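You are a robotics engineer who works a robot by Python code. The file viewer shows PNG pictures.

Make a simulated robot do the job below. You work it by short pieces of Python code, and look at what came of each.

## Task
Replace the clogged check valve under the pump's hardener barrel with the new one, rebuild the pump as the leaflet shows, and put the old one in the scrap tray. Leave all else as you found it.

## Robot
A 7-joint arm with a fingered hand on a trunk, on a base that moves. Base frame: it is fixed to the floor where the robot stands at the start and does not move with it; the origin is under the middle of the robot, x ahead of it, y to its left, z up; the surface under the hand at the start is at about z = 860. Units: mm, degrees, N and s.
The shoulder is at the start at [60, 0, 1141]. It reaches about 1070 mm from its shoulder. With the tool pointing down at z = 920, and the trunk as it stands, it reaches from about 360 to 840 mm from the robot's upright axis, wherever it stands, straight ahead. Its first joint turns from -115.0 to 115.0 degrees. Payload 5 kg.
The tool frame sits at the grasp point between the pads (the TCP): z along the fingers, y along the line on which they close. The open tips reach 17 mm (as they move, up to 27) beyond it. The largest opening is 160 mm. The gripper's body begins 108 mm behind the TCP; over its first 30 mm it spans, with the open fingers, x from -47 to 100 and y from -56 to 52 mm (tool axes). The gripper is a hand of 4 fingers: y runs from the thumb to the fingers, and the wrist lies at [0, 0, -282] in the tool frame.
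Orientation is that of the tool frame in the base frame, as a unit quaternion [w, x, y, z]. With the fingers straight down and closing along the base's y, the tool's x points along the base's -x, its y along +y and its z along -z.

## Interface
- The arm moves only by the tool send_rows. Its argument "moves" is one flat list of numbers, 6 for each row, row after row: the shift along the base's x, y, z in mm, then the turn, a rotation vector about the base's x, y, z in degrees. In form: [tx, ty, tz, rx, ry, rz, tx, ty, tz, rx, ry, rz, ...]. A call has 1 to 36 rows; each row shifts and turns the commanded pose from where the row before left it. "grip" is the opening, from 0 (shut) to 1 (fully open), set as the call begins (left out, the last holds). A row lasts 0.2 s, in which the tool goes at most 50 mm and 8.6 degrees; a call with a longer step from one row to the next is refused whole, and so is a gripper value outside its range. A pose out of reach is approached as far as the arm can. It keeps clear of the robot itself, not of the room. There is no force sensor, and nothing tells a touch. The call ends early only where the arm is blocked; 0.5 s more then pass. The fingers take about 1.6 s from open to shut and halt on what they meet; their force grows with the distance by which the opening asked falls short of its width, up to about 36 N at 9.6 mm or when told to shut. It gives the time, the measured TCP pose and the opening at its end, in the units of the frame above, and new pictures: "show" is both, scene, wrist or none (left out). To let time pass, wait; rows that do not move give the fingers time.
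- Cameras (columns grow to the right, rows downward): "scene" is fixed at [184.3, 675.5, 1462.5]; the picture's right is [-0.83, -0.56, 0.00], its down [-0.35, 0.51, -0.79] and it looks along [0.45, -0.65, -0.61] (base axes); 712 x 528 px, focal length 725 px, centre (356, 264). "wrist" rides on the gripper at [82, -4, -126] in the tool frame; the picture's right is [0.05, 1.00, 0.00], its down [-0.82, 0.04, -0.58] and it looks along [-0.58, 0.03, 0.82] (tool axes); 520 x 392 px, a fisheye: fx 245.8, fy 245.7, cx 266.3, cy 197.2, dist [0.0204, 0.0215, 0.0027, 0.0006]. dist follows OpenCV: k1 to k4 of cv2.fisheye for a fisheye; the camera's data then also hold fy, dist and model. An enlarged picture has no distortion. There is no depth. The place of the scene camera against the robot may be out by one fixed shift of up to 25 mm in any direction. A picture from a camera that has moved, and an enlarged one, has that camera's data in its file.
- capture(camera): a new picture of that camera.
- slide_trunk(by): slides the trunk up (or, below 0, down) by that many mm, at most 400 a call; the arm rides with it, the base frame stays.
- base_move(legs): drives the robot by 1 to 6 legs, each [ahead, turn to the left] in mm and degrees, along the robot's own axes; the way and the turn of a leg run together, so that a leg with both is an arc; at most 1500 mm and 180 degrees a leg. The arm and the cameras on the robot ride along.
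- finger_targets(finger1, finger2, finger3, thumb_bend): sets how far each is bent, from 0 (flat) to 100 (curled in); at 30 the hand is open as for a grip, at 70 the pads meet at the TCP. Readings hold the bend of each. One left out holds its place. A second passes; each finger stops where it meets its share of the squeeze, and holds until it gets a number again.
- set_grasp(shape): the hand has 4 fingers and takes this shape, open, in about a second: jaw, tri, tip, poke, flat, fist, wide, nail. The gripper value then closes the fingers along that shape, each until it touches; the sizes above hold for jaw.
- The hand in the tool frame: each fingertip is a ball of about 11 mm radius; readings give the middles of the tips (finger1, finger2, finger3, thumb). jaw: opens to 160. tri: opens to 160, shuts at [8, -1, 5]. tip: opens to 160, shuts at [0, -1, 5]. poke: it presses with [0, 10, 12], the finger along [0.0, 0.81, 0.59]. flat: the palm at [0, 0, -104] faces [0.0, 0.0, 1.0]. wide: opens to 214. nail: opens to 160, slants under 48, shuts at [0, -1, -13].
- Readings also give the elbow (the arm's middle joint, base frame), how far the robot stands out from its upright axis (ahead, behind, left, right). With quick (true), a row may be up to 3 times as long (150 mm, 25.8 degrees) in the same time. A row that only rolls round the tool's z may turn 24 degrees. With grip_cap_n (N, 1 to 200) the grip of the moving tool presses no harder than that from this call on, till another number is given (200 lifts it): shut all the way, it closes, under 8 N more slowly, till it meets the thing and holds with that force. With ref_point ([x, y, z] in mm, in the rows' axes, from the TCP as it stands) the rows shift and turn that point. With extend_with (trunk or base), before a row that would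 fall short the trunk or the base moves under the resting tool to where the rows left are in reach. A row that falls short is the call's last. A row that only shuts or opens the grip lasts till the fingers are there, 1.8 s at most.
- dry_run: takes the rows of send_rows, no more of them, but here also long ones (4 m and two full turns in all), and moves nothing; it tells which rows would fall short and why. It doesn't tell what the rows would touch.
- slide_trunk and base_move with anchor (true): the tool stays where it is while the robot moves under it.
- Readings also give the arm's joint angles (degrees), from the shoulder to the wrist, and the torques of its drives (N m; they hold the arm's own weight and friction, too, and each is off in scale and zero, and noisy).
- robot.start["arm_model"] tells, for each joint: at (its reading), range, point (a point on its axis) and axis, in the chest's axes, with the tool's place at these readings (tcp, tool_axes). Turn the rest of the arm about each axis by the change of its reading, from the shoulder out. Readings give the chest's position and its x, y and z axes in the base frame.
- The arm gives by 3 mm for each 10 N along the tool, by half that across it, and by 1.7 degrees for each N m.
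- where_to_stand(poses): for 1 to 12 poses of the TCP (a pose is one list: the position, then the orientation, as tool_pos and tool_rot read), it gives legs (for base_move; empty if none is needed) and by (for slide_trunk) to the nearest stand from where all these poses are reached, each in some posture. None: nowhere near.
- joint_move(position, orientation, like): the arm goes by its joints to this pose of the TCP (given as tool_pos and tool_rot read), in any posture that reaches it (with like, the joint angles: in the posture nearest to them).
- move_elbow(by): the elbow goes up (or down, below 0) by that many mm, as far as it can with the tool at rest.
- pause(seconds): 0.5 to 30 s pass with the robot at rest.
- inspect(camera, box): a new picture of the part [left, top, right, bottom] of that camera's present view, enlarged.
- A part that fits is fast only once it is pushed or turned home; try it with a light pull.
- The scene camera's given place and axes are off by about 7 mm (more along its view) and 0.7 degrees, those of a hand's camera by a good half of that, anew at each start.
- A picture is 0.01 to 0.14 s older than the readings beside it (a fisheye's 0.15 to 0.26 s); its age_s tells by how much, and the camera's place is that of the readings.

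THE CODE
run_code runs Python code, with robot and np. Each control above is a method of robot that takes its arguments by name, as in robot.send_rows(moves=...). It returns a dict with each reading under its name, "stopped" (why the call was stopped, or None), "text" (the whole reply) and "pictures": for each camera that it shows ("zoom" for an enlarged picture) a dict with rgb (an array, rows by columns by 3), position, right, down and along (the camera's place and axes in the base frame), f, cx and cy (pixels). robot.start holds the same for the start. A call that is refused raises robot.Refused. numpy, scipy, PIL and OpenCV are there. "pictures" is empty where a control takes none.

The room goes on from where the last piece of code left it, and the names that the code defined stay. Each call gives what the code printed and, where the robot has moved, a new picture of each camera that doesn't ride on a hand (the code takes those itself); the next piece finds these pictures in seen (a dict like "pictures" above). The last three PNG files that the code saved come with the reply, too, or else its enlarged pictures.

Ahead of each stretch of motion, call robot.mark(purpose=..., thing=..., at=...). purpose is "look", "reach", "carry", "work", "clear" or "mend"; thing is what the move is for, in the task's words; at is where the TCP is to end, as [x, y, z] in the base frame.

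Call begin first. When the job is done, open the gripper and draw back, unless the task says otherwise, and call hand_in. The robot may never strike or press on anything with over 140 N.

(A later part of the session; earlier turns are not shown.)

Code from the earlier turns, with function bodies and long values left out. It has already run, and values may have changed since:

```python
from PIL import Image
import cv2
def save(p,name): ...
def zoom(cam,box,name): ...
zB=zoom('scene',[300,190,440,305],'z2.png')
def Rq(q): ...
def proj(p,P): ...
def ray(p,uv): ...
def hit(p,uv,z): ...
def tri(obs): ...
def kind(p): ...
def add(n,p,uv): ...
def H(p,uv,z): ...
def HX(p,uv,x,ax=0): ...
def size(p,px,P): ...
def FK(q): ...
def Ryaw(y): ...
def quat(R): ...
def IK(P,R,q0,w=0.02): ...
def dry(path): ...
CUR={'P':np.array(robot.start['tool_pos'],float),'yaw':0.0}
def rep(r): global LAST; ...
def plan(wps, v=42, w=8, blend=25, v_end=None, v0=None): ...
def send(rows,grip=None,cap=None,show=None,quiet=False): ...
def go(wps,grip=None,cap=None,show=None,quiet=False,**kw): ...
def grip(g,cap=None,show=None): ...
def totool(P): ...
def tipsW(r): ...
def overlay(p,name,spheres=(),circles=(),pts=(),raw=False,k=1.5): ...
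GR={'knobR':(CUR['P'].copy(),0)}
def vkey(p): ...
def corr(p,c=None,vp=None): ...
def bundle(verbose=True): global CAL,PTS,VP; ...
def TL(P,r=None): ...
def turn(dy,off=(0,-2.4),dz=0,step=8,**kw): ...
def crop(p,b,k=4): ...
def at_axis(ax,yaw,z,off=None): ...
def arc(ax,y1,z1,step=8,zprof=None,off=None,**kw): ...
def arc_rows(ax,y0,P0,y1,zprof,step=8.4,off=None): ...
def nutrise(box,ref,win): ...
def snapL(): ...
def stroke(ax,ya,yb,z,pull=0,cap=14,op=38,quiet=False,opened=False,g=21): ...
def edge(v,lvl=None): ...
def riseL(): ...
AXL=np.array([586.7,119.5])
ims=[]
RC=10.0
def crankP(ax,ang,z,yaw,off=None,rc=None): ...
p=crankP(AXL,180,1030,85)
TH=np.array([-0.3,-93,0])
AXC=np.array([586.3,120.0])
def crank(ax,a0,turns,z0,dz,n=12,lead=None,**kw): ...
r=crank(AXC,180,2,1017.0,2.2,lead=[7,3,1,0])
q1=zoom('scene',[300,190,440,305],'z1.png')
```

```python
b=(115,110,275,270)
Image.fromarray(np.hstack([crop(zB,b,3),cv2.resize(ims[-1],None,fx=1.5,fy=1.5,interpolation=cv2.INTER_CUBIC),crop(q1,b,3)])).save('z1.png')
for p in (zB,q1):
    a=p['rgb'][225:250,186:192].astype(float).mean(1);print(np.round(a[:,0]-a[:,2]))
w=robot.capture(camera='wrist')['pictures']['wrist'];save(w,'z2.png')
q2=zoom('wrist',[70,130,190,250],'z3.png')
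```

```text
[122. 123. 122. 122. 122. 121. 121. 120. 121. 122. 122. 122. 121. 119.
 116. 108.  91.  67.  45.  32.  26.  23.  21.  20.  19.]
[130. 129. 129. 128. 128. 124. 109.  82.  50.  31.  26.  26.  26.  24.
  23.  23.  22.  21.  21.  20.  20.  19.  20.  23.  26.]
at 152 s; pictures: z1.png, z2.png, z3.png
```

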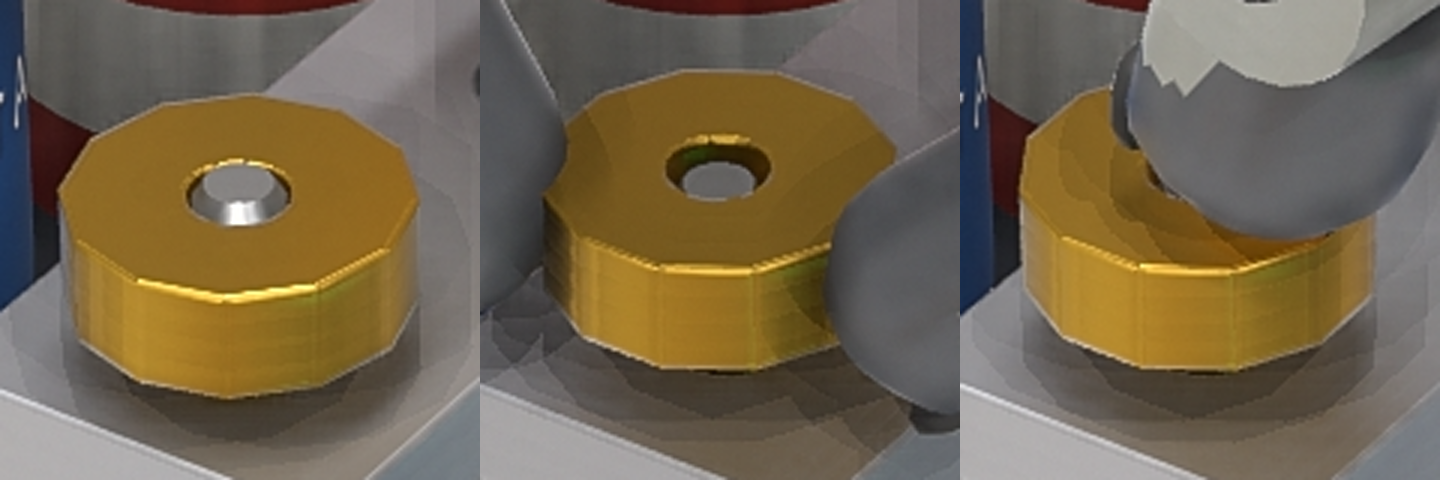

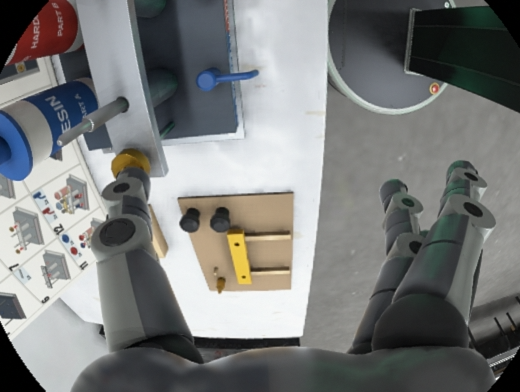

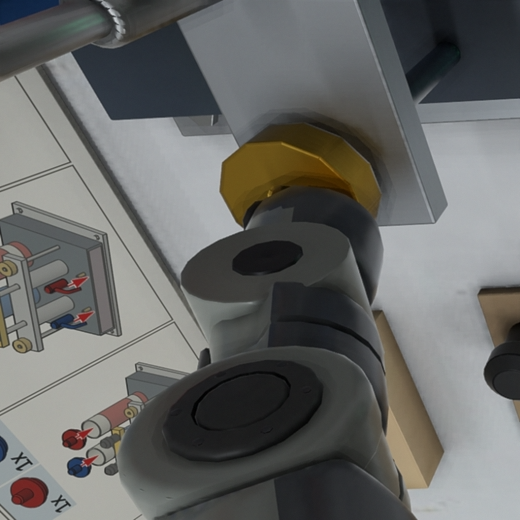

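```python
r=crank(AXC,180,1,1015.3,1.0,lead=[2,0.5,0])
print(tipsW(r)[3])
q1=zoom('scene',[300,190,440,305],'t.png')
def riseB(p):
    a=p['rgb'][:,186:196].astype(float).mean(1);y=a[:,0]-a[:,2]
    k=250
    while y[k]<75 and k>150:k-=1
    return round((241.3-(k+(y[k]-75)/(y[k]-y[k+1])))*0.285,2)
print(riseB(zB),riseB(q1))
Image.fromarray(np.hstack([crop(zB,b,3),crop(q1,b,3)])).save('z1.png')
```

```text
t 155.8 stop None pos [486.0, 128.1, 1016.7] err [2.4 0.3 0.4] rot err [-0.09, -0.24, 0.38] gap 160.0
   tips [[30.6, 123.7, -14.7], [-0.8, 90.9, 6.5], [-29.9, 124.4, -14.5], [0.0, -92.0, 3.9]] q [49.2, 53.8, 93.3, 117.9, -83.2, 91.0, -136.7] tau [-0.23, -15.23, 9.63, -8.19, 0.46, 0.84, -0.17]
[ 577.7  120.7 1013.2]
-0.07 2.58
at 156 s; pictures: scene, t.png, z1.png
```

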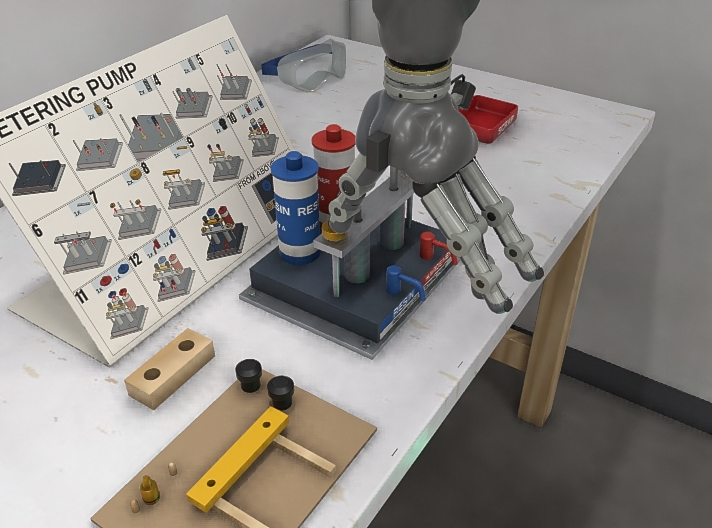

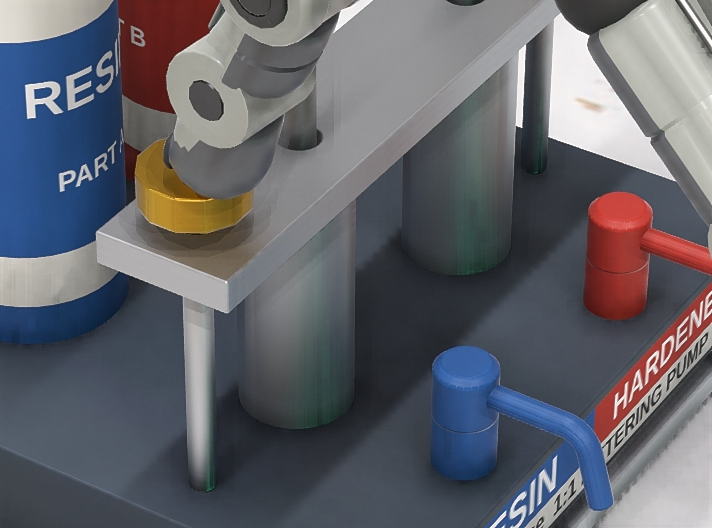

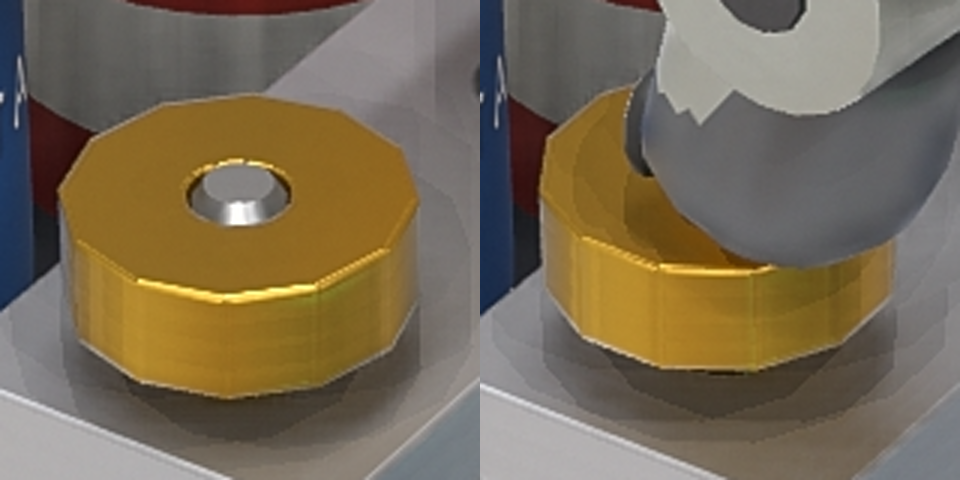

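```python
r=crank(AXC,180,1,1012.3,1.0,lead=[2,0.5,0])
print(tipsW(r)[3])
q1=zoom('scene',[300,190,440,305],'t.png')
print(riseB(q1))
Image.fromarray(np.hstack([crop(zB,b,3),crop(q1,b,3)])).save('z1.png')
```

```text
t 159.2 stop None pos [486.0, 130.0, 1017.0] err [2.4 2.2 3.7] rot err [-0.11, -0.73, 0.54] gap 159.9
   tips [[30.6, 123.7, -14.7], [-0.8, 90.9, 6.5], [-29.9, 124.4, -14.5], [0.3, -93.4, 4.3]] q [49.4, 53.7, 93.3, 118.4, -83.5, 90.3, -136.2] tau [-0.85, -13.67, 9.74, -6.78, 1.02, 1.38, -0.11]
[ 579.1  122.4 1013.9]
2.55
at 159 s; pictures: scene, t.png, z1.png
```

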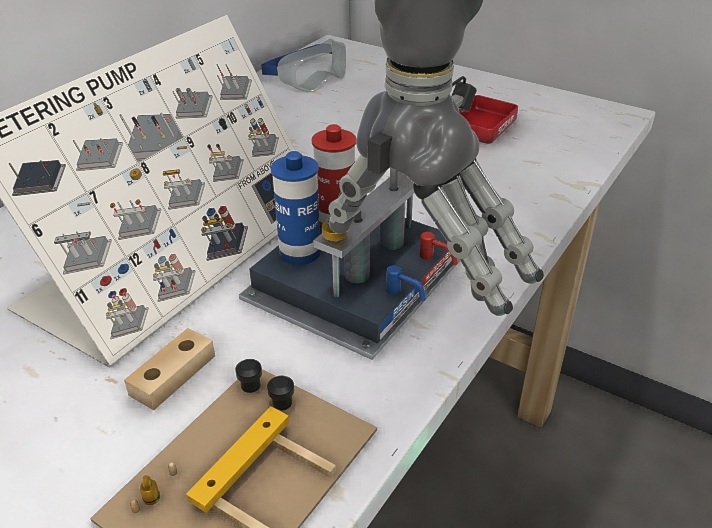

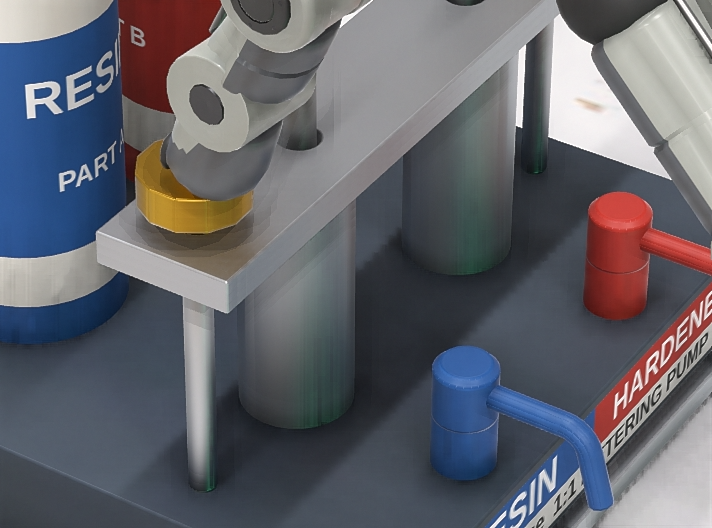

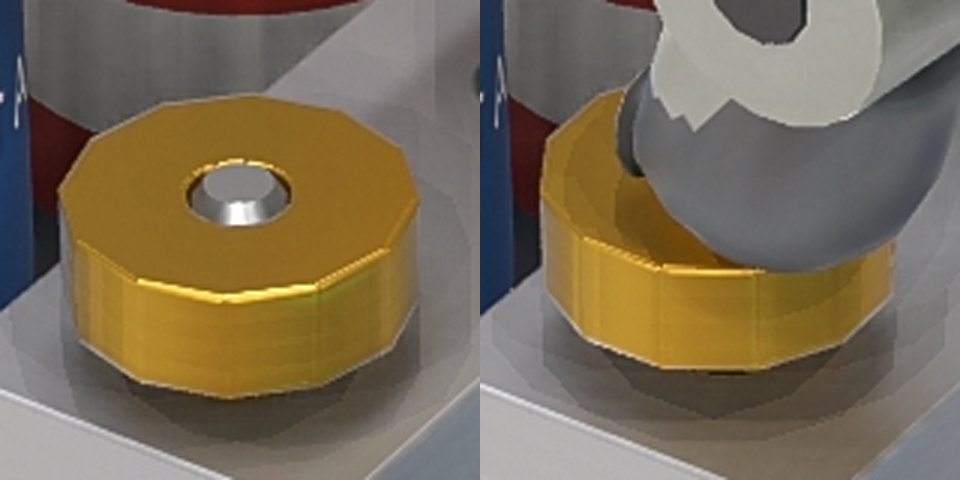

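```python
robot.mark(purpose='work',thing='left brass nut',at=[585,121.5,1005])
r=go([(CUR['P']+[0,0,25],85),([520,124,1048],72)],v=22,v0=8,v_end=20,grip=40,blend=10,quiet=True)
p=at_axis(AXL,33,1004.3)
r=go([(p+[-12,6,46],45),(p+[0,0,34],33),(p,33)],v=22,v0=15,v_end=3,blend=8)
r=send(np.zeros((1,4)),grip=19,cap=16)
n1=zoom('wrist',[200,120,330,250],'z1.png')
r=send(arc_rows(AXL,33,CUR['P'].copy(),107,([0,0.6,1],[1004.3,1004.3,1008.3])))
n2=zoom('wrist',[200,120,330,250],'z2.png')
q1=zoom('scene',[300,190,440,305],'z3.png');print(riseB(q1))
```

```text
t 163.0 stop None pos [585.3, 122.0, 1006.0] err [-0.1  0.5  1.7] rot err [0.04, 0.25, 0.24] gap 41.0
   tips [[29.9, 124.5, -15.0], [0.9, 30.0, 5.5], [-29.1, 125.0, -15.0], [0.0, -32.9, 3.8]] q [39.4, 55.7, 81.4, 100.5, -84.2, 92.1, -96.1] tau [-0.54, -19.58, 12.03, -7.88, 0.26, 0.32, -0.1]
t 164.3 stop None pos [584.7, 121.2, 1004.4] err [-0.7 -0.3  0.1] rot err [-0.03, 0.11, 0.1] gap 26.9
   tips [[29.6, 110.9, -5.0], [-0.3, 19.6, 5.0], [-29.8, 109.9, -3.2], [-0.1, -25.9, 4.2]] q [39.4, 55.7, 81.3, 100.5, -84.2, 92.0, -96.0] tau [-2.64, -19.55, 13.0, -7.35, 0.99, 0.41, -0.24]
t 166.5 stop None pos [585.8, 119.3, 1006.0] err [ 1.4  0.5 -2.3] rot err [0.3, 0.21, 0.25] gap 25.5
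   tips [[29.9, 94.1, 5.0], [-0.4, 21.1, 4.8], [-30.7, 96.4, 4.2], [-0.1, -25.9, 4.2]] q [40.2, 56.9, 82.9, 100.8, -85.9, 93.3, -170.1] tau [-1.03, -22.78, 14.71, -7.99, 0.72, 0.44, -0.21]
2.63
at 166 s; pictures: scene, z1.png, z2.png, z3.png
```

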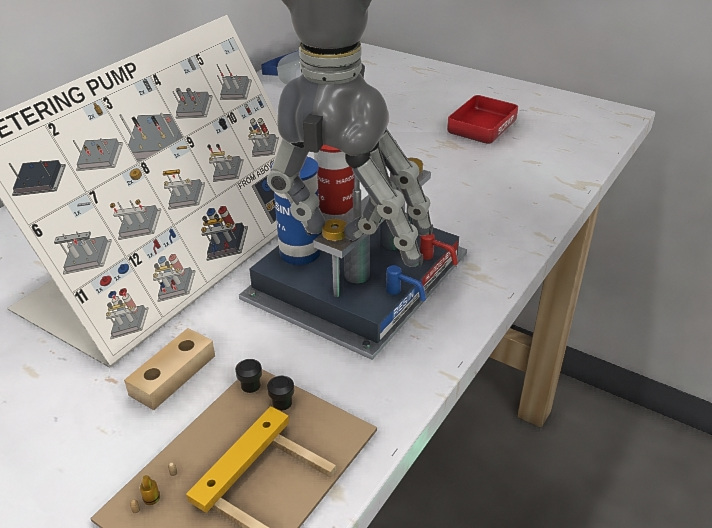

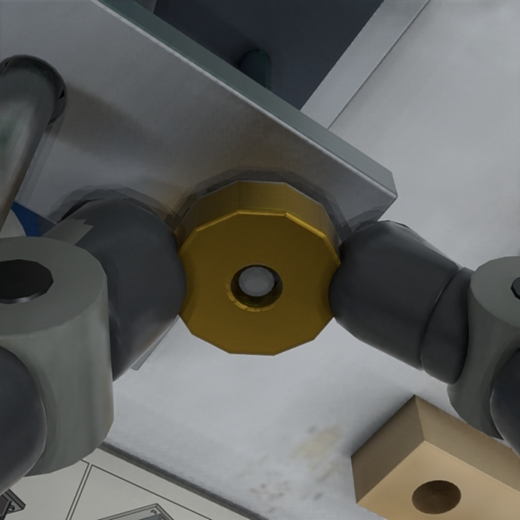

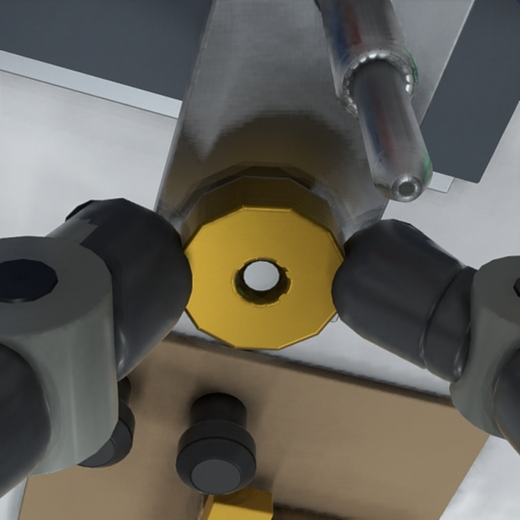

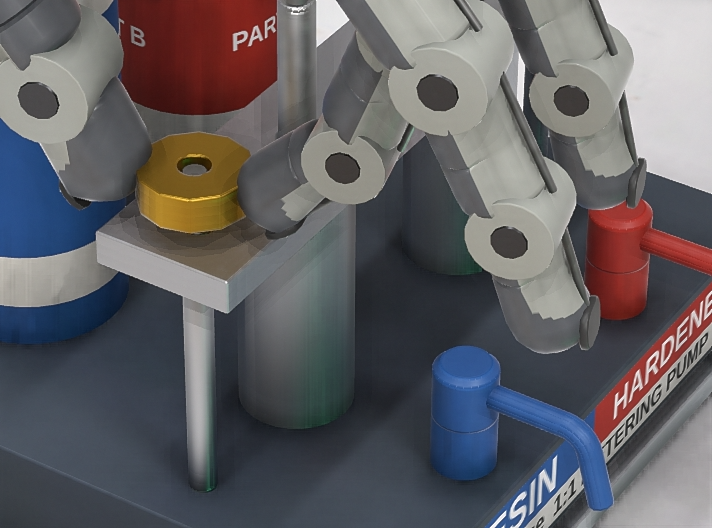

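```python
h,im=riseL();print('rise',h);ims=[im]
send(np.array([[0,0,-3.5,0]]),quiet=True)
for k in range(4):
    z=1001.8+h
    r=stroke(AXL,33,107,z,pull=4.0,cap=16,g=19)
    h2,im=riseL();ims.append(im);print('rise',h2)
    if h2>h+0.9 or h2<h+0.08 or abs(r['tool_pos'][1]-CUR['P'][1])>3: break
    h=h2
Image.fromarray(np.hstack(ims)).save('z1.png')
n2=zoom('wrist',[200,120,330,250],'z2.png')
```

```text
rise 2.65
t 174.3 z0 1005.1 26.0 z 1006.9 err [ 1.6  0.4 -1.5] gap 24.2 tau [-0.65, -23.08, 15.71, -9.81, 0.02, 0.23, -0.23] [-0.2, 20.4, 6.6] [0.4, -24.8, 4.6]
rise 2.91
t 181.6 z0 1005.2 26.0 z 1006.6 err [ 1.3  0.5 -2.1] gap 24.8 tau [-0.44, -22.99, 14.2, -9.9, 0.28, 0.26, -0.31] [-0.5, 21.2, 6.0] [0.2, -25.0, 4.4]
rise 3.32
t 188.9 z0 1004.3 26.1 z 1006.4 err [ 1.9  1.  -2.7] gap 24.7 tau [-0.38, -22.69, 15.64, -10.12, 0.12, 0.3, -0.29] [0.4, 21.1, 6.2] [0.0, -25.7, 3.9]
rise 3.36
at 189 s; pictures: scene, z1.png, z2.png
```

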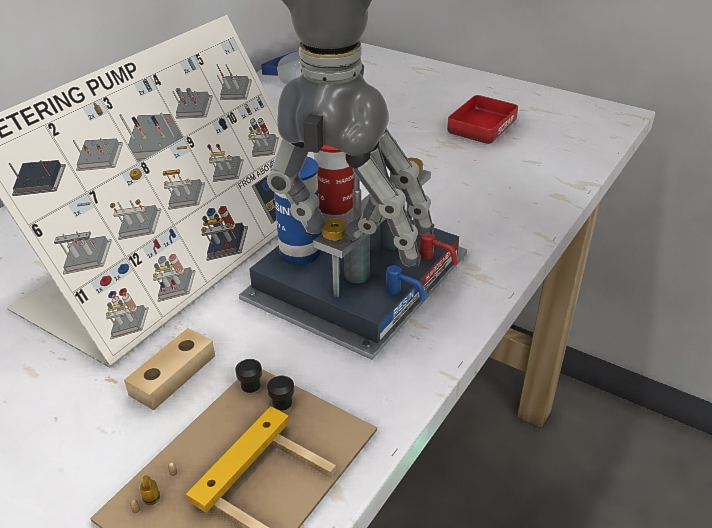

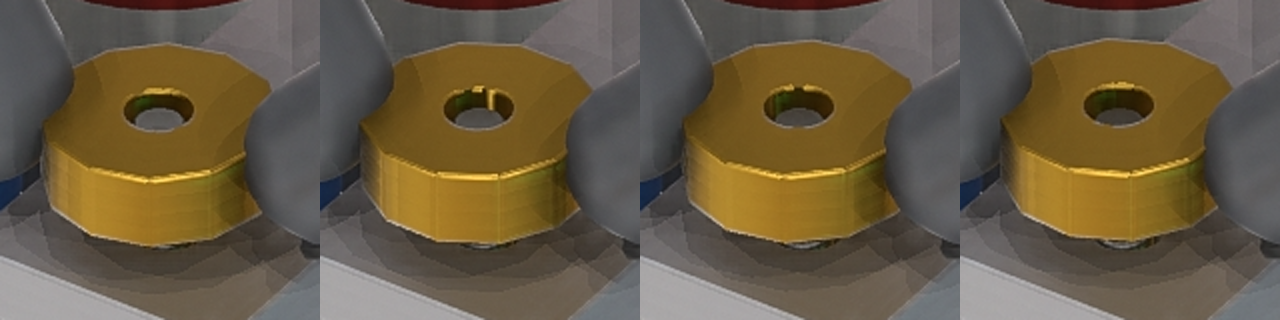

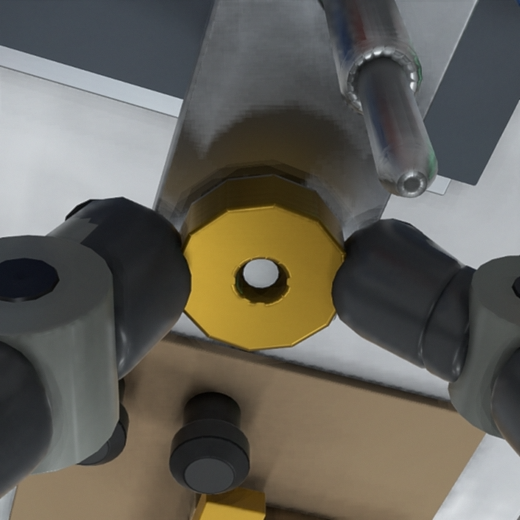

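```python
h=3.4;ims=[]
send(np.array([[0,0,-3.5,0]]),quiet=True)
for k in range(3):
    z=1001.8+h
    r=stroke(AXL,33,107,z,pull=4.0,cap=16,g=19)
    h2,im=riseL();ims.append(im);print('rise',h2)
    if h2>h+0.9 or abs(r['tool_pos'][1]-CUR['P'][1])>3: break
    h=h2
Image.fromarray(np.hstack(ims)).save('z1.png')
n2=zoom('wrist',[200,120,330,250],'z2.png')
```

```text
t 198.0 z0 1005.1 26.1 z 1007.2 err [ 1.3  0.6 -2. ] gap 25.1 tau [-1.36, -21.91, 15.15, -8.8, 0.69, 0.73, -0.29] [-0.2, 21.4, 5.1] [0.5, -26.0, 3.6]
rise 3.58
t 205.4 z0 1005.2 26.0 z 1007.2 err [ 2.3  1.5 -2.2] gap 25.1 tau [0.01, -22.42, 13.99, -9.14, 0.35, 0.98, -0.29] [0.1, 20.6, 6.5] [0.3, -25.6, 3.7]
rise 3.84
t 212.9 z0 1005.7 26.2 z 1006.0 err [ 0.6  1.4 -3.6] gap 24.9 tau [-1.63, -21.85, 15.22, -9.57, 0.76, 0.64, -0.32] [0.5, 19.9, 5.7] [0.6, -26.2, 4.2]
rise 4.09
at 213 s; pictures: scene, z1.png, z2.png
```

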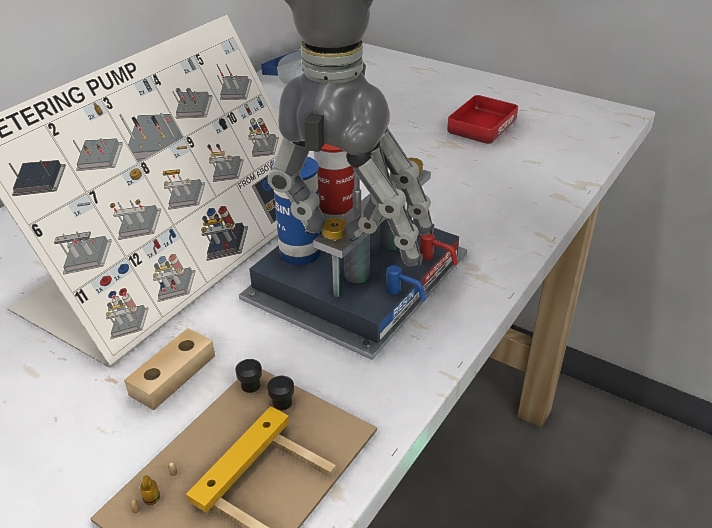

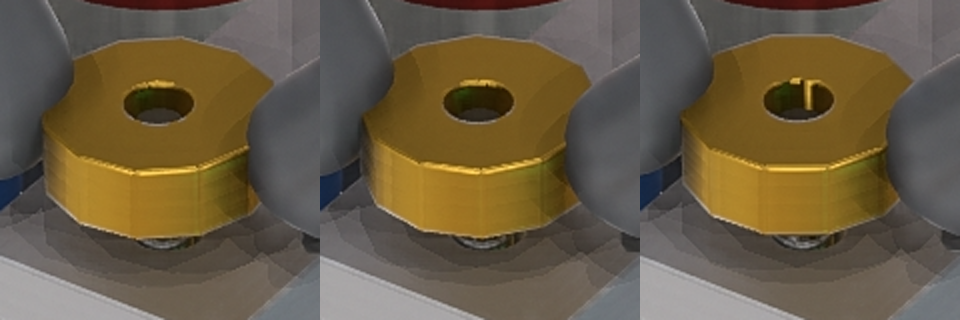

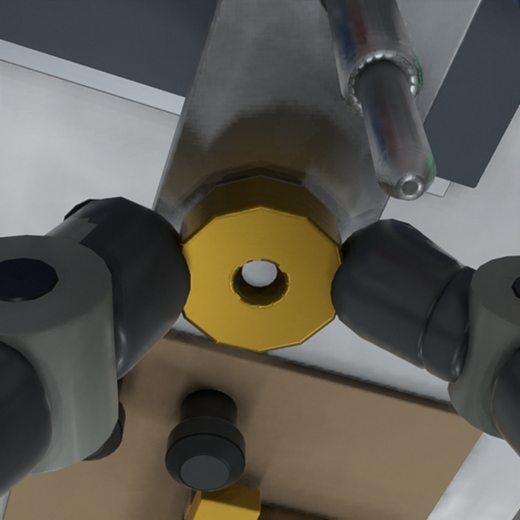

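```python
def roll_rows(ax,a0,a1,z,dz,yaw,P0,y0,rc=22.3,ro=33,step=20,back=True,first=False):
    # thumb rolls the rim from bearing a0 to a1; comes in from and leaves to radius ro; 'back' first swings round from a1 to a0 outside
    P=[np.r_[P0,y0]];sg=np.sign(a1-a0)
    if back:
        n=int(np.ceil(abs(a1-a0)/38))
        for i in range(1,n+1): P.append(np.r_[crankP(ax,a1+(a0-a1)*i/n,z,yaw,rc=ro if i<n else ro-3),yaw])
    P.append(np.r_[crankP(ax,a0+sg*3,z,yaw,rc=rc+1.5),yaw])
    n=int(np.ceil(abs(a1-a0)/step))
    for i in range(1,n+1): P.append(np.r_[crankP(ax,a0+(a1-a0)*i/n,z+dz*i/n,yaw,rc=rc),yaw])
    P.append(np.r_[crankP(ax,a1,z+dz,yaw,rc=ro-2),yaw])
    return np.diff(np.array(P),axis=0)
robot.mark(purpose='work',thing='left brass nut',at=[515,106,1004.5])
send(np.array([[0,0,-2,0],[0,0,-1,0],[0,0,-0.5,0],[0,0,-0.1,0]]),grip=160,quiet=True)
p=crankP(AXC,-42,1004.5,85,rc=31)
r=go([(p,85)],v=13,v0=6,v_end=5,w=4)
print(tipsW(r)[3])
q0=zoom('scene',[290,170,410,280],'z1.png')
r=send(roll_rows(AXC,-42,138,1004.5,1.0,85,CUR['P'].copy(),85,back=False))
print(tipsW(r)[3])
q1=zoom('scene',[300,190,440,305],'z2.png');print(riseB(q1))
```

```text
t 216.4 stop None pos [517.0, 107.2, 1005.0] err [0.3 0.1 0.5] rot err [0.08, -0.08, -0.11] gap 160.0
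   tips [[29.5, 122.4, -11.5], [-0.8, 90.2, 6.2], [-30.3, 125.0, -14.4], [-0.3, -92.3, 4.3]] q [49.0, 55.0, 89.3, 113.9, -84.6, 90.7, -141.1] tau [0.31, -17.26, 11.0, -7.24, 0.24, 0.4, -0.26]
[ 609.    99.3 1000.8]
t 219.0 stop None pos [470.9, 149.6, 1005.1] err [ 0.3  1.1 -0.4] rot err [-0.01, -0.16, 0.06] gap 160.0
   tips [[29.5, 122.4, -11.5], [-0.8, 90.2, 6.2], [-30.3, 125.0, -14.4], [0.8, -91.9, 5.2]] q [46.6, 54.0, 92.5, 119.9, -83.2, 89.1, -131.7] tau [-0.92, -14.6, 10.79, -8.3, 0.21, 0.51, -0.12]
[ 562.4  140.9 1000.2]
25.55
at 219 s; pictures: scene, z1.png, z2.png
```

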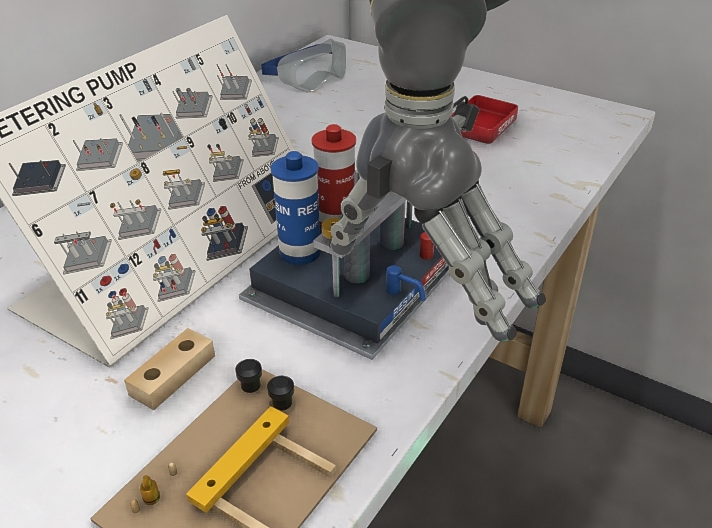

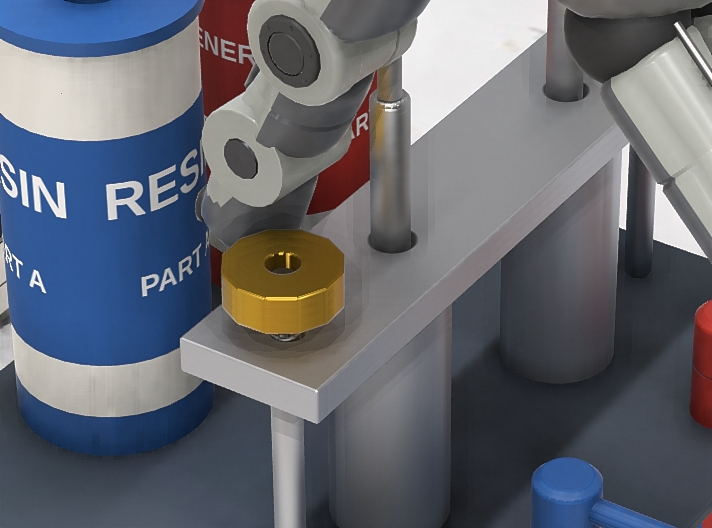

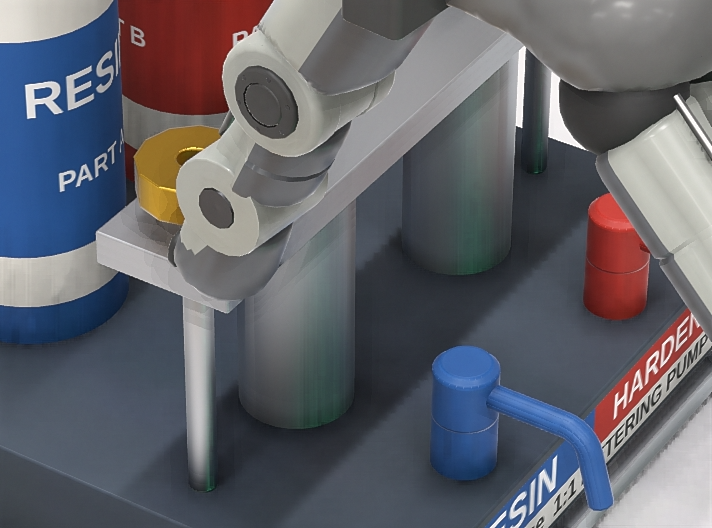

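```python
def back_rows(ax,a0,a1,z,yaw,P0,ro=33):
    P=[np.r_[P0,yaw]];n=int(np.ceil(abs(a1-a0)/36))
    for i in range(1,n+1): P.append(np.r_[crankP(ax,a1+(a0-a1)*i/n,z,yaw,rc=ro if i<n else ro-2),yaw])
    return np.diff(np.array(P),axis=0)
r=send(back_rows(AXC,-42,138,1005,85,CUR['P'].copy()))
h,im=riseL();print(h)
q1=zoom('scene',[305,200,365,250],'z1.png')
```

```text
t 220.5 stop None pos [516.6, 108.9, 1006.9] err [-0.1  1.8  1.9] rot err [0.15, -0.17, 0.06] gap 159.7
   tips [[29.5, 122.4, -11.5], [-0.8, 90.2, 6.2], [-30.3, 125.0, -14.4], [0.2, -93.0, 3.9]] q [49.0, 54.3, 88.9, 114.1, -83.6, 89.6, -141.0] tau [-1.14, -17.25, 11.53, -8.24, 0.26, 0.53, -0.19]
4.46
at 220 s; pictures: scene, z1.png
```

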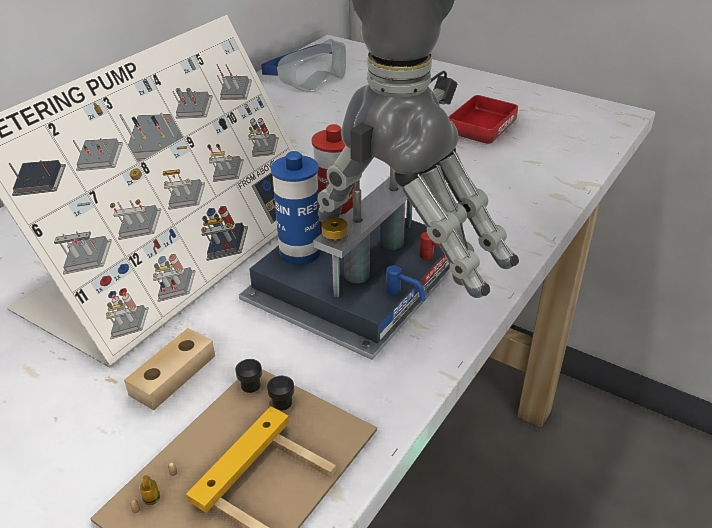

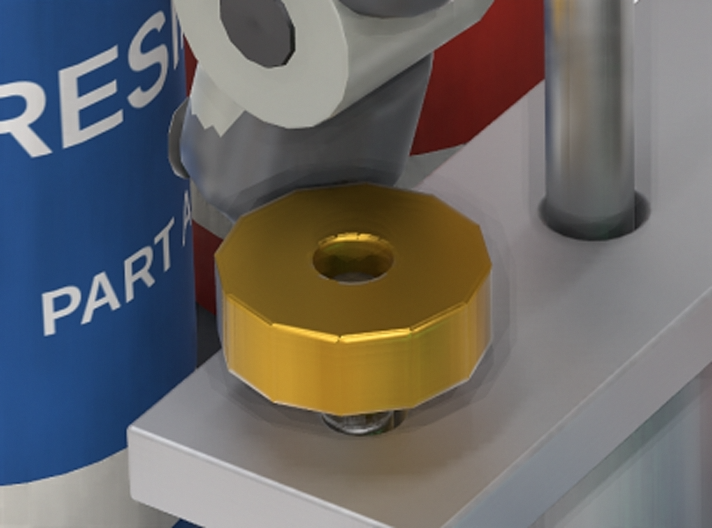

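```python
def rollcycle(ax,a0,a1,z,dz,rc,quiet=True):
    y=CUR['yaw']
    A=roll_rows(ax,a0,a1,z,dz,y,CUR['P'].copy(),y,rc=rc,back=False)
    B=back_rows(ax,a0,a1,z+dz,y,CUR['P']+A.sum(0)[:3])
    return send(np.vstack([A,B]),quiet=quiet)
r=rollcycle(AXC,-42,138,1004.3,0.8,20.0,False)
h,im=riseL();print(h)
q1=zoom('scene',[305,200,365,250],'z1.png')
```

```text
t 224.1 stop None pos [515.0, 108.2, 1004.0] err [-1.7  1.1 -1.1] rot err [0.15, -0.17, 0.06] gap 159.9
   tips [[30.5, 122.2, -12.8], [-0.8, 90.2, 6.2], [-30.3, 125.0, -14.4], [0.2, -93.0, 3.9]] q [49.1, 54.3, 88.9, 114.4, -83.6, 89.5, -140.8] tau [-0.82, -16.92, 10.96, -7.63, 0.35, 0.42, -0.31]
4.39
at 224 s; pictures: scene, z1.png
```

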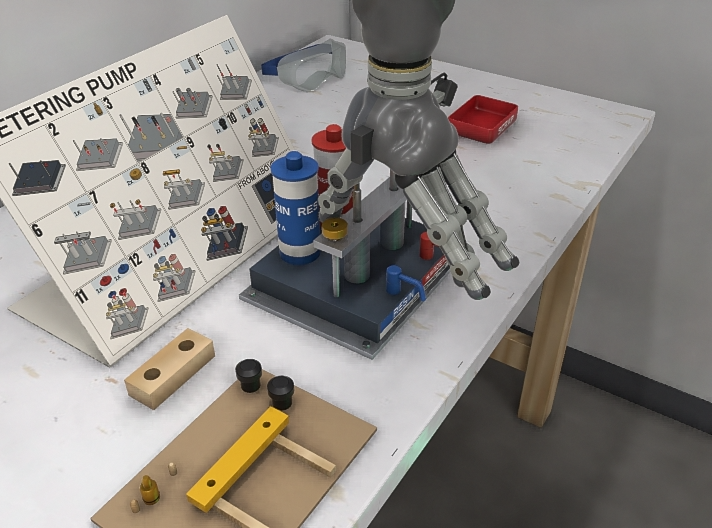

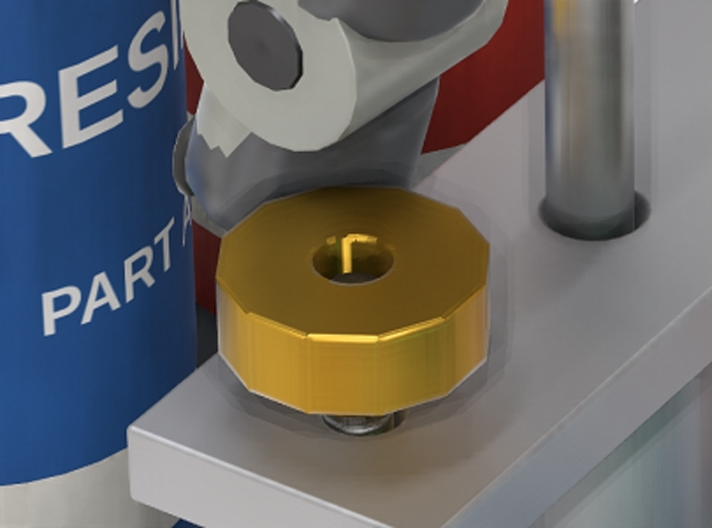

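```python
robot.mark(purpose='reach',thing='left brass nut',at=[584.4,120.2,1004.5])
p0=CUR['P'].copy()
r=go([(p0+[0,6,18],85),(p0+[0,16,34],85)],v=18,v0=8,v_end=14,blend=8,quiet=True)
p=at_axis(AXL,76,1004.3)
r=go([(p+[0,0,34],76),(p,76)],v=11,v0=5,v_end=3,grip=40,blend=10)
r=send(np.zeros((1,4)),grip=19,cap=16)
GR['nutL']=(np.array(r['tool_pos']),76,4.4)
n1=zoom('wrist',[200,120,330,250],'z1.png')
robot.mark(purpose='work',thing='left brass nut',at=[584.4,120.2,1010])
r=send(np.array([[0,0,1.5,0],[0,0,2,0],[0,0,2,0]]))
n2=zoom('wrist',[200,120,330,250],'z2.png')
q1=zoom('scene',[300,190,440,305],'z3.png')
```

```text
t 228.2 stop None pos [584.5, 121.9, 1004.9] err [0.1 1.8 0.6] rot err [0.11, 0.23, -0.13] gap 38.0
   tips [[29.9, 122.7, -12.5], [0.2, 27.1, 6.1], [-29.0, 123.8, -13.8], [0.0, -34.1, 4.5]] q [39.7, 56.2, 82.0, 100.7, -84.8, 92.7, -138.8] tau [0.01, -20.76, 12.36, -7.64, 0.26, 0.41, -0.24]
t 229.5 stop None pos [585.3, 122.3, 1005.3] err [0.9 2.2 1. ] rot err [0.18, 0.14, -0.13] gap 27.2
   tips [[29.4, 112.6, -5.2], [-0.5, 19.8, 5.5], [-29.5, 112.2, -4.7], [0.1, -25.6, 4.5]] q [39.7, 56.2, 81.9, 100.6, -84.9, 92.6, -138.8] tau [-0.8, -20.11, 12.96, -6.97, 1.09, 1.12, -0.26]
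t 230.6 stop None pos [585.2, 120.8, 1011.1] err [0.8 0.7 1.3] rot err [0.18, 0.14, -0.06] gap 26.4
   tips [[30.6, 100.0, 3.4], [-0.2, 21.5, 4.9], [-29.9, 99.0, 3.2], [0.1, -25.6, 4.5]] q [39.7, 55.7, 82.1, 100.3, -84.5, 93.1, -139.4] tau [-0.49, -20.06, 13.61, -8.5, 0.91, 0.91, -0.21]
at 231 s; pictures: scene, z1.png, z2.png, z3.png
```

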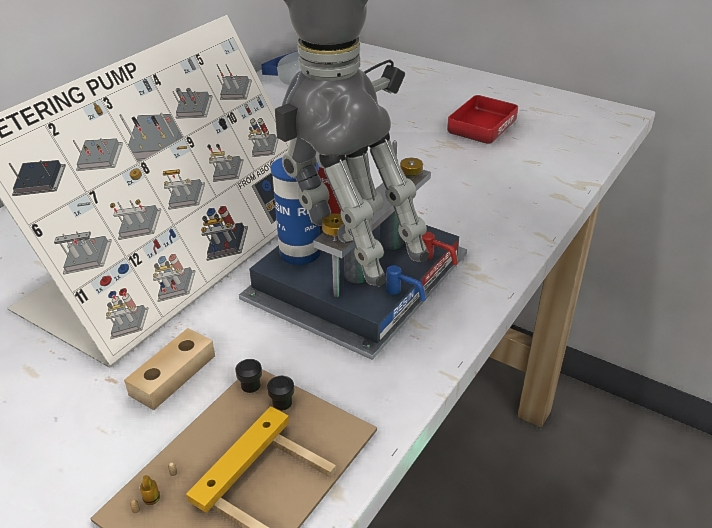

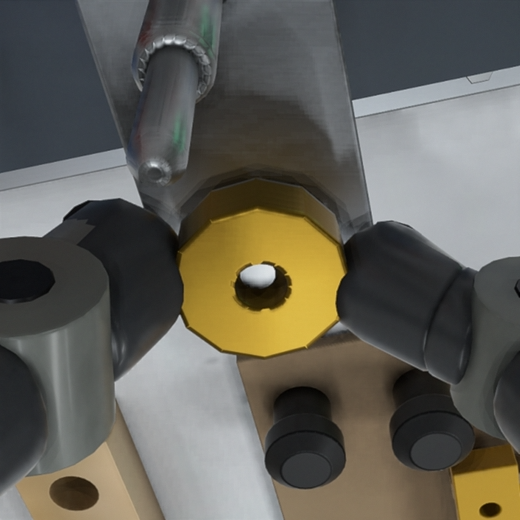

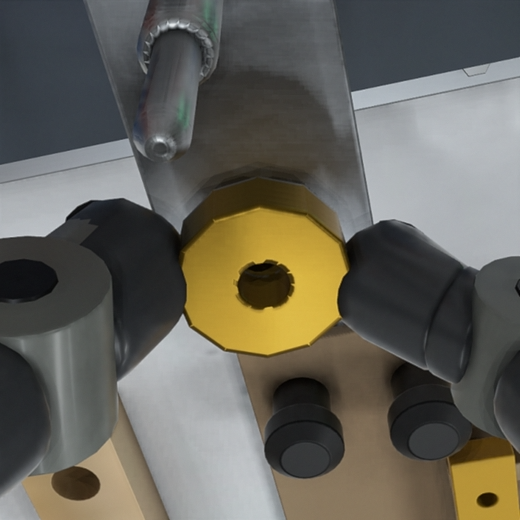

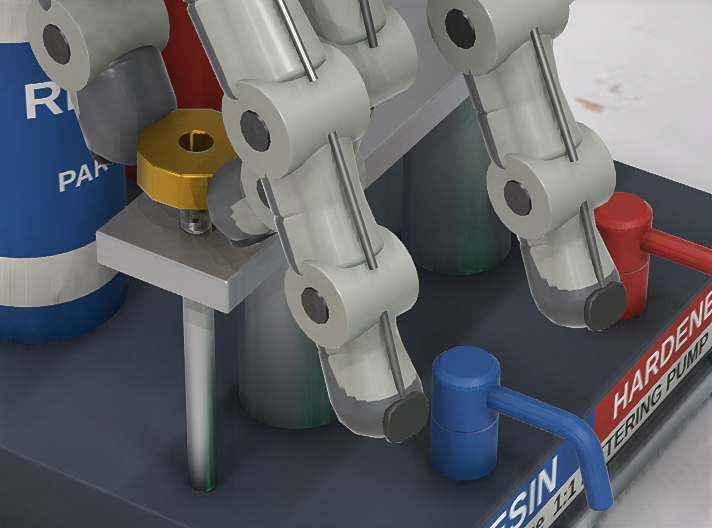

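```python
yk=zoom('scene',[175,395,305,520],'z3.png')
robot.mark(purpose='carry',thing='left brass nut',at=[532,390,900])
r=go([([584.4,120.2,1040],76),([570,230,1040],83),([532,390,985],91.3),([532,390,912],91.3)],v0=5,blend=22,show='wrist')
n2=zoom('wrist',[180,70,350,280],'z1.png')
n3=zoom('scene',[150,400,290,520],'z2.png')
```

```text
t 233.8 stop None pos [533.7, 393.2, 911.4] err [ 1.7  3.2 -0.6] rot err [-0.16, -0.16, -0.17] gap 18.6
   tips [[29.5, 125.3, -15.5], [-0.1, 20.3, 7.3], [-29.7, 125.2, -15.4], [-0.1, -22.1, 3.8]] q [2.3, 66.9, 72.4, 87.9, -91.9, 89.1, -128.7] tau [0.29, -25.48, 13.43, -6.45, 0.36, 0.33, -0.26]
at 234 s; pictures: scene, z3.png, z1.png, z2.png
```

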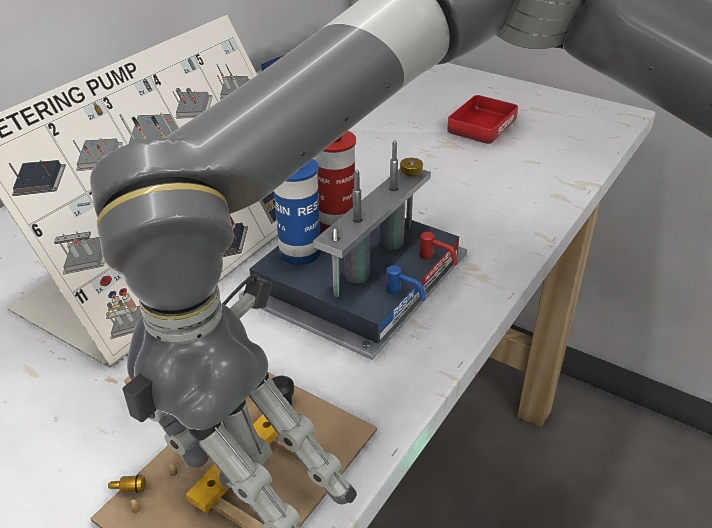

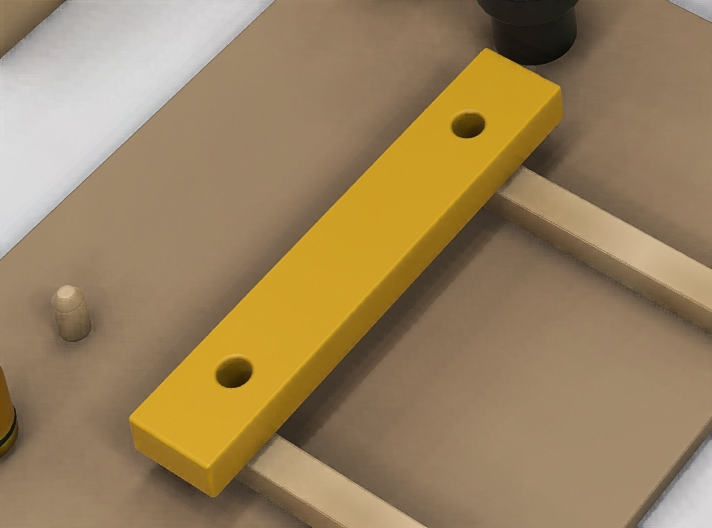

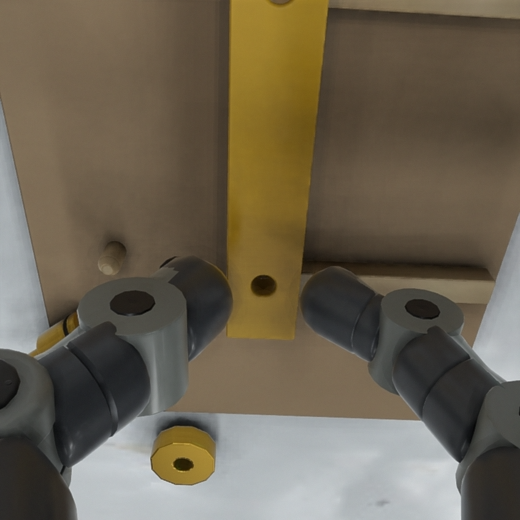

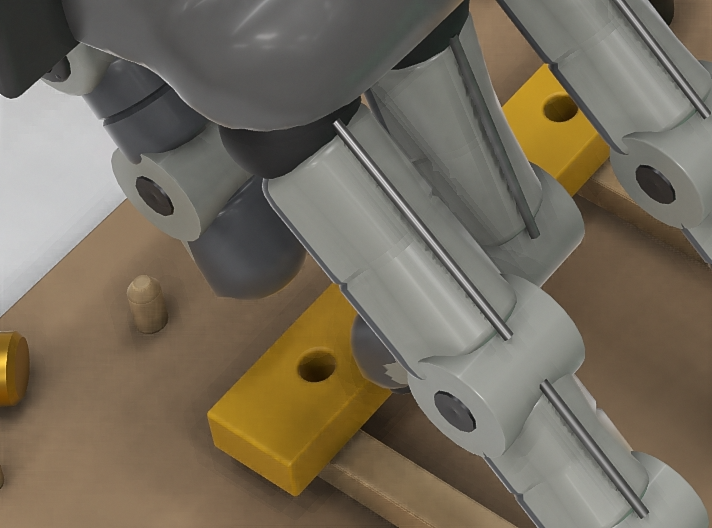

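```python
w=robot.capture(camera='wrist')['pictures']['wrist'];save(w,'z1.png')
u1=zoom('wrist',[205,205,275,275],'z2.png')
u2=zoom('scene',[85,445,195,528],'z3.png')
print([H(yk,uv,887.7) for uv in [(486,48),(561,86),(209,467),(130,420),(468,124),(234,371)]])
```

```text
[array([547.8, 293.6, 887.7]), array([524.7, 292.6, 887.7]), array([521.2, 419.7, 887.7]), array([544. , 420.8, 887.7]), array([535.9, 314.6, 887.7]), array([533.8, 398.5, 887.7])]
at 234 s; pictures: z1.png, z2.png, z3.png
```

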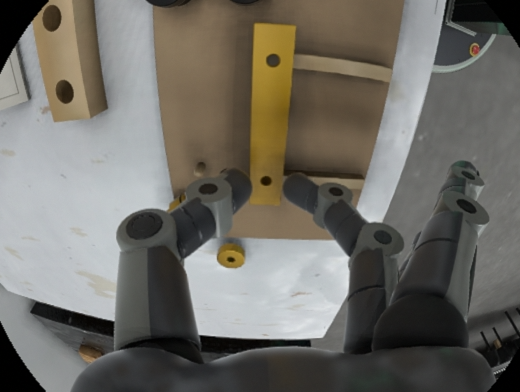

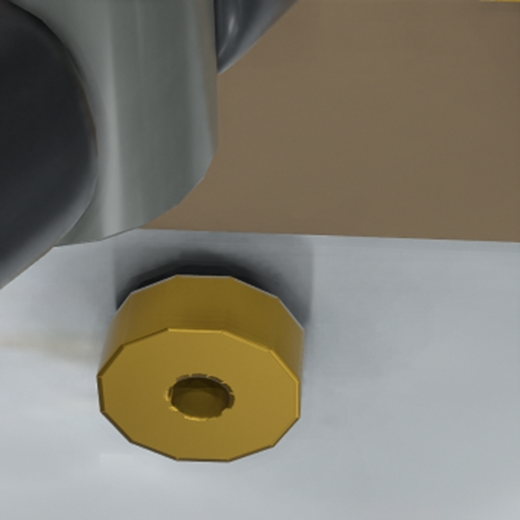

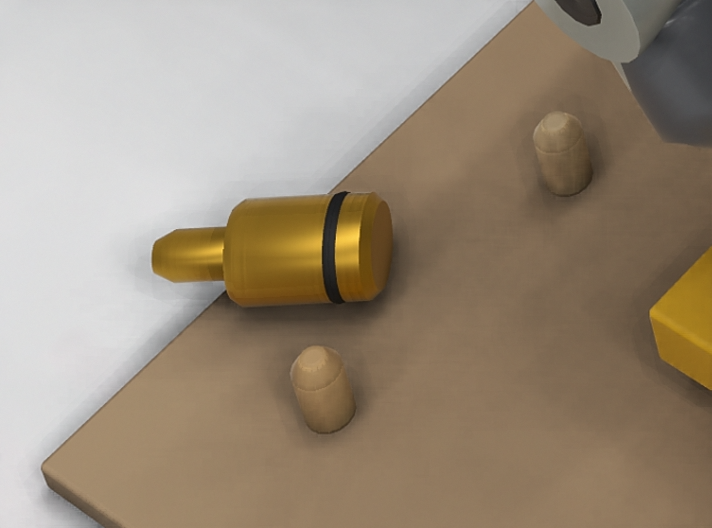

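```python
print('nut',H(u1,(201,396),872),H(u1,(201,396),874.5))
print('valve',H(u2,(372,246),875),H(u2,(155,255),875),size(u2,108,[600,440,875]))
T0=np.array([517.0,107.2,1005.0]);Rr=Ryaw(85)
for uv in [(240,158),(290,52)]:
    q=corr(q0);d=ray(q,uv);n=Rr.apply([1,0,0]);t=(-16-(q['position']-T0)@n)/(d@n)
    print(Rr.inv().apply(q['position']+t*d-T0))
AXR=np.array([590.3,-55.7])
y=60
dry([([540,300,1050],75),([530,60,1090],y),(crankP(AXR,200,1040,y,rc=32),y)]+[(crankP(AXR,a,1001,y,rc=30),y) for a in (200,270,330,385)])
```

```text
nut [562.7 508.3 872. ] [562.4 505.3 874.5]
valve [595.8 430.8 875. ] [622.  450.5 875. ] 16.34760232794778
[-16.  -83.2 -21.9]
[-16.  -66.7 -57.1]
every row is in reach
fingertips at the last pose, as now bent (base frame): [[414.0, 41.0, 1017.0], [520.0, 14.0, 995.0], [444.0, 93.0, 1017.0], [556.0, -7.0, 998.0]]
at 234 s; pictures: scene
```

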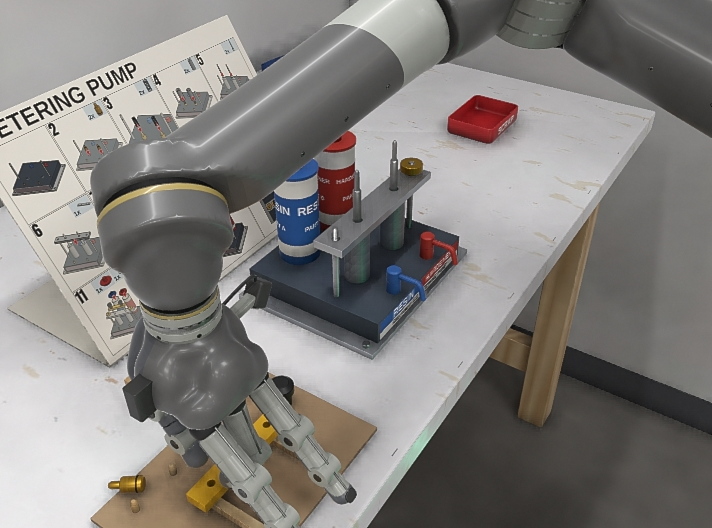

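```python
y=75
dry([([520,330,1040],85),([470,100,1050],y),(crankP(AXR,195,1040,y,rc=32),y)]+[(crankP(AXR,a,1001,y,rc=33),y) for a in (195,240,270,300,340,380)])
```

```text
every row is in reach
fingertips at the last pose, as now bent (base frame): [[403.0, -16.0, 1017.0], [513.0, -14.0, 995.0], [419.0, 42.0, 1017.0], [553.0, -25.0, 998.0]]
at 234 s; pictures: scene
```

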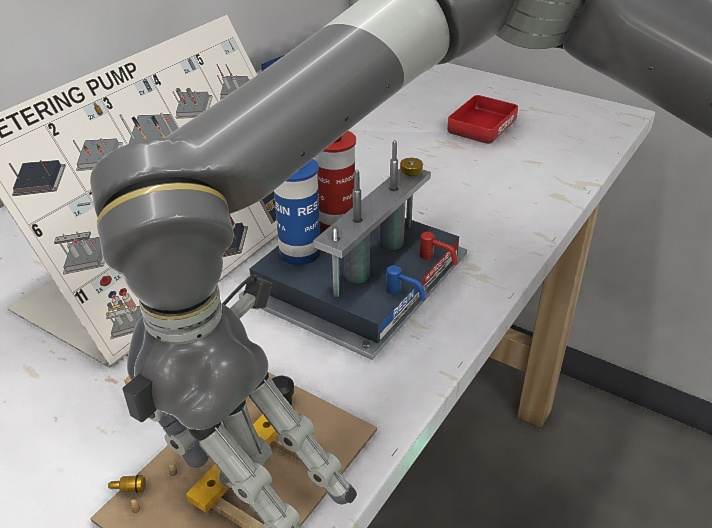

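```python
RB=[370,130,430,185]
REF_R=zoom('scene',RB,'z1.png')
robot.mark(purpose='reach',thing='right brass nut',at=[469,-40,1001.5])
p=crankP(AXR,195,1001.3,75,rc=32)
r=go([([530,385,975],90),([490,250,1045],82),([465,60,1050],75),(p+[-3,0,30],75),(p,75)],grip=160,blend=40,v_end=5)
print(tipsW(r)[3])
q1=zoom('scene',RB,'z2.png')
q2=zoom('wrist',[60,100,200,240],'z3.png')
```

```text
t 237.6 stop None pos [468.3, -38.4, 1003.2] err [-1.2  1.8  1.9] rot err [0.09, 0.07, 0.05] gap 159.7
   tips [[29.5, 125.3, -15.5], [0.6, 89.7, 6.0], [-29.7, 125.2, -15.4], [0.3, -91.7, 6.0]] q [74.8, 56.8, 96.0, 124.0, -85.7, 91.2, -145.0] tau [0.3, -15.03, 11.43, -7.67, 0.27, 0.52, -0.27]
[556.8 -62.3 997.1]
at 238 s; pictures: scene, z1.png, z2.png, z3.png
```

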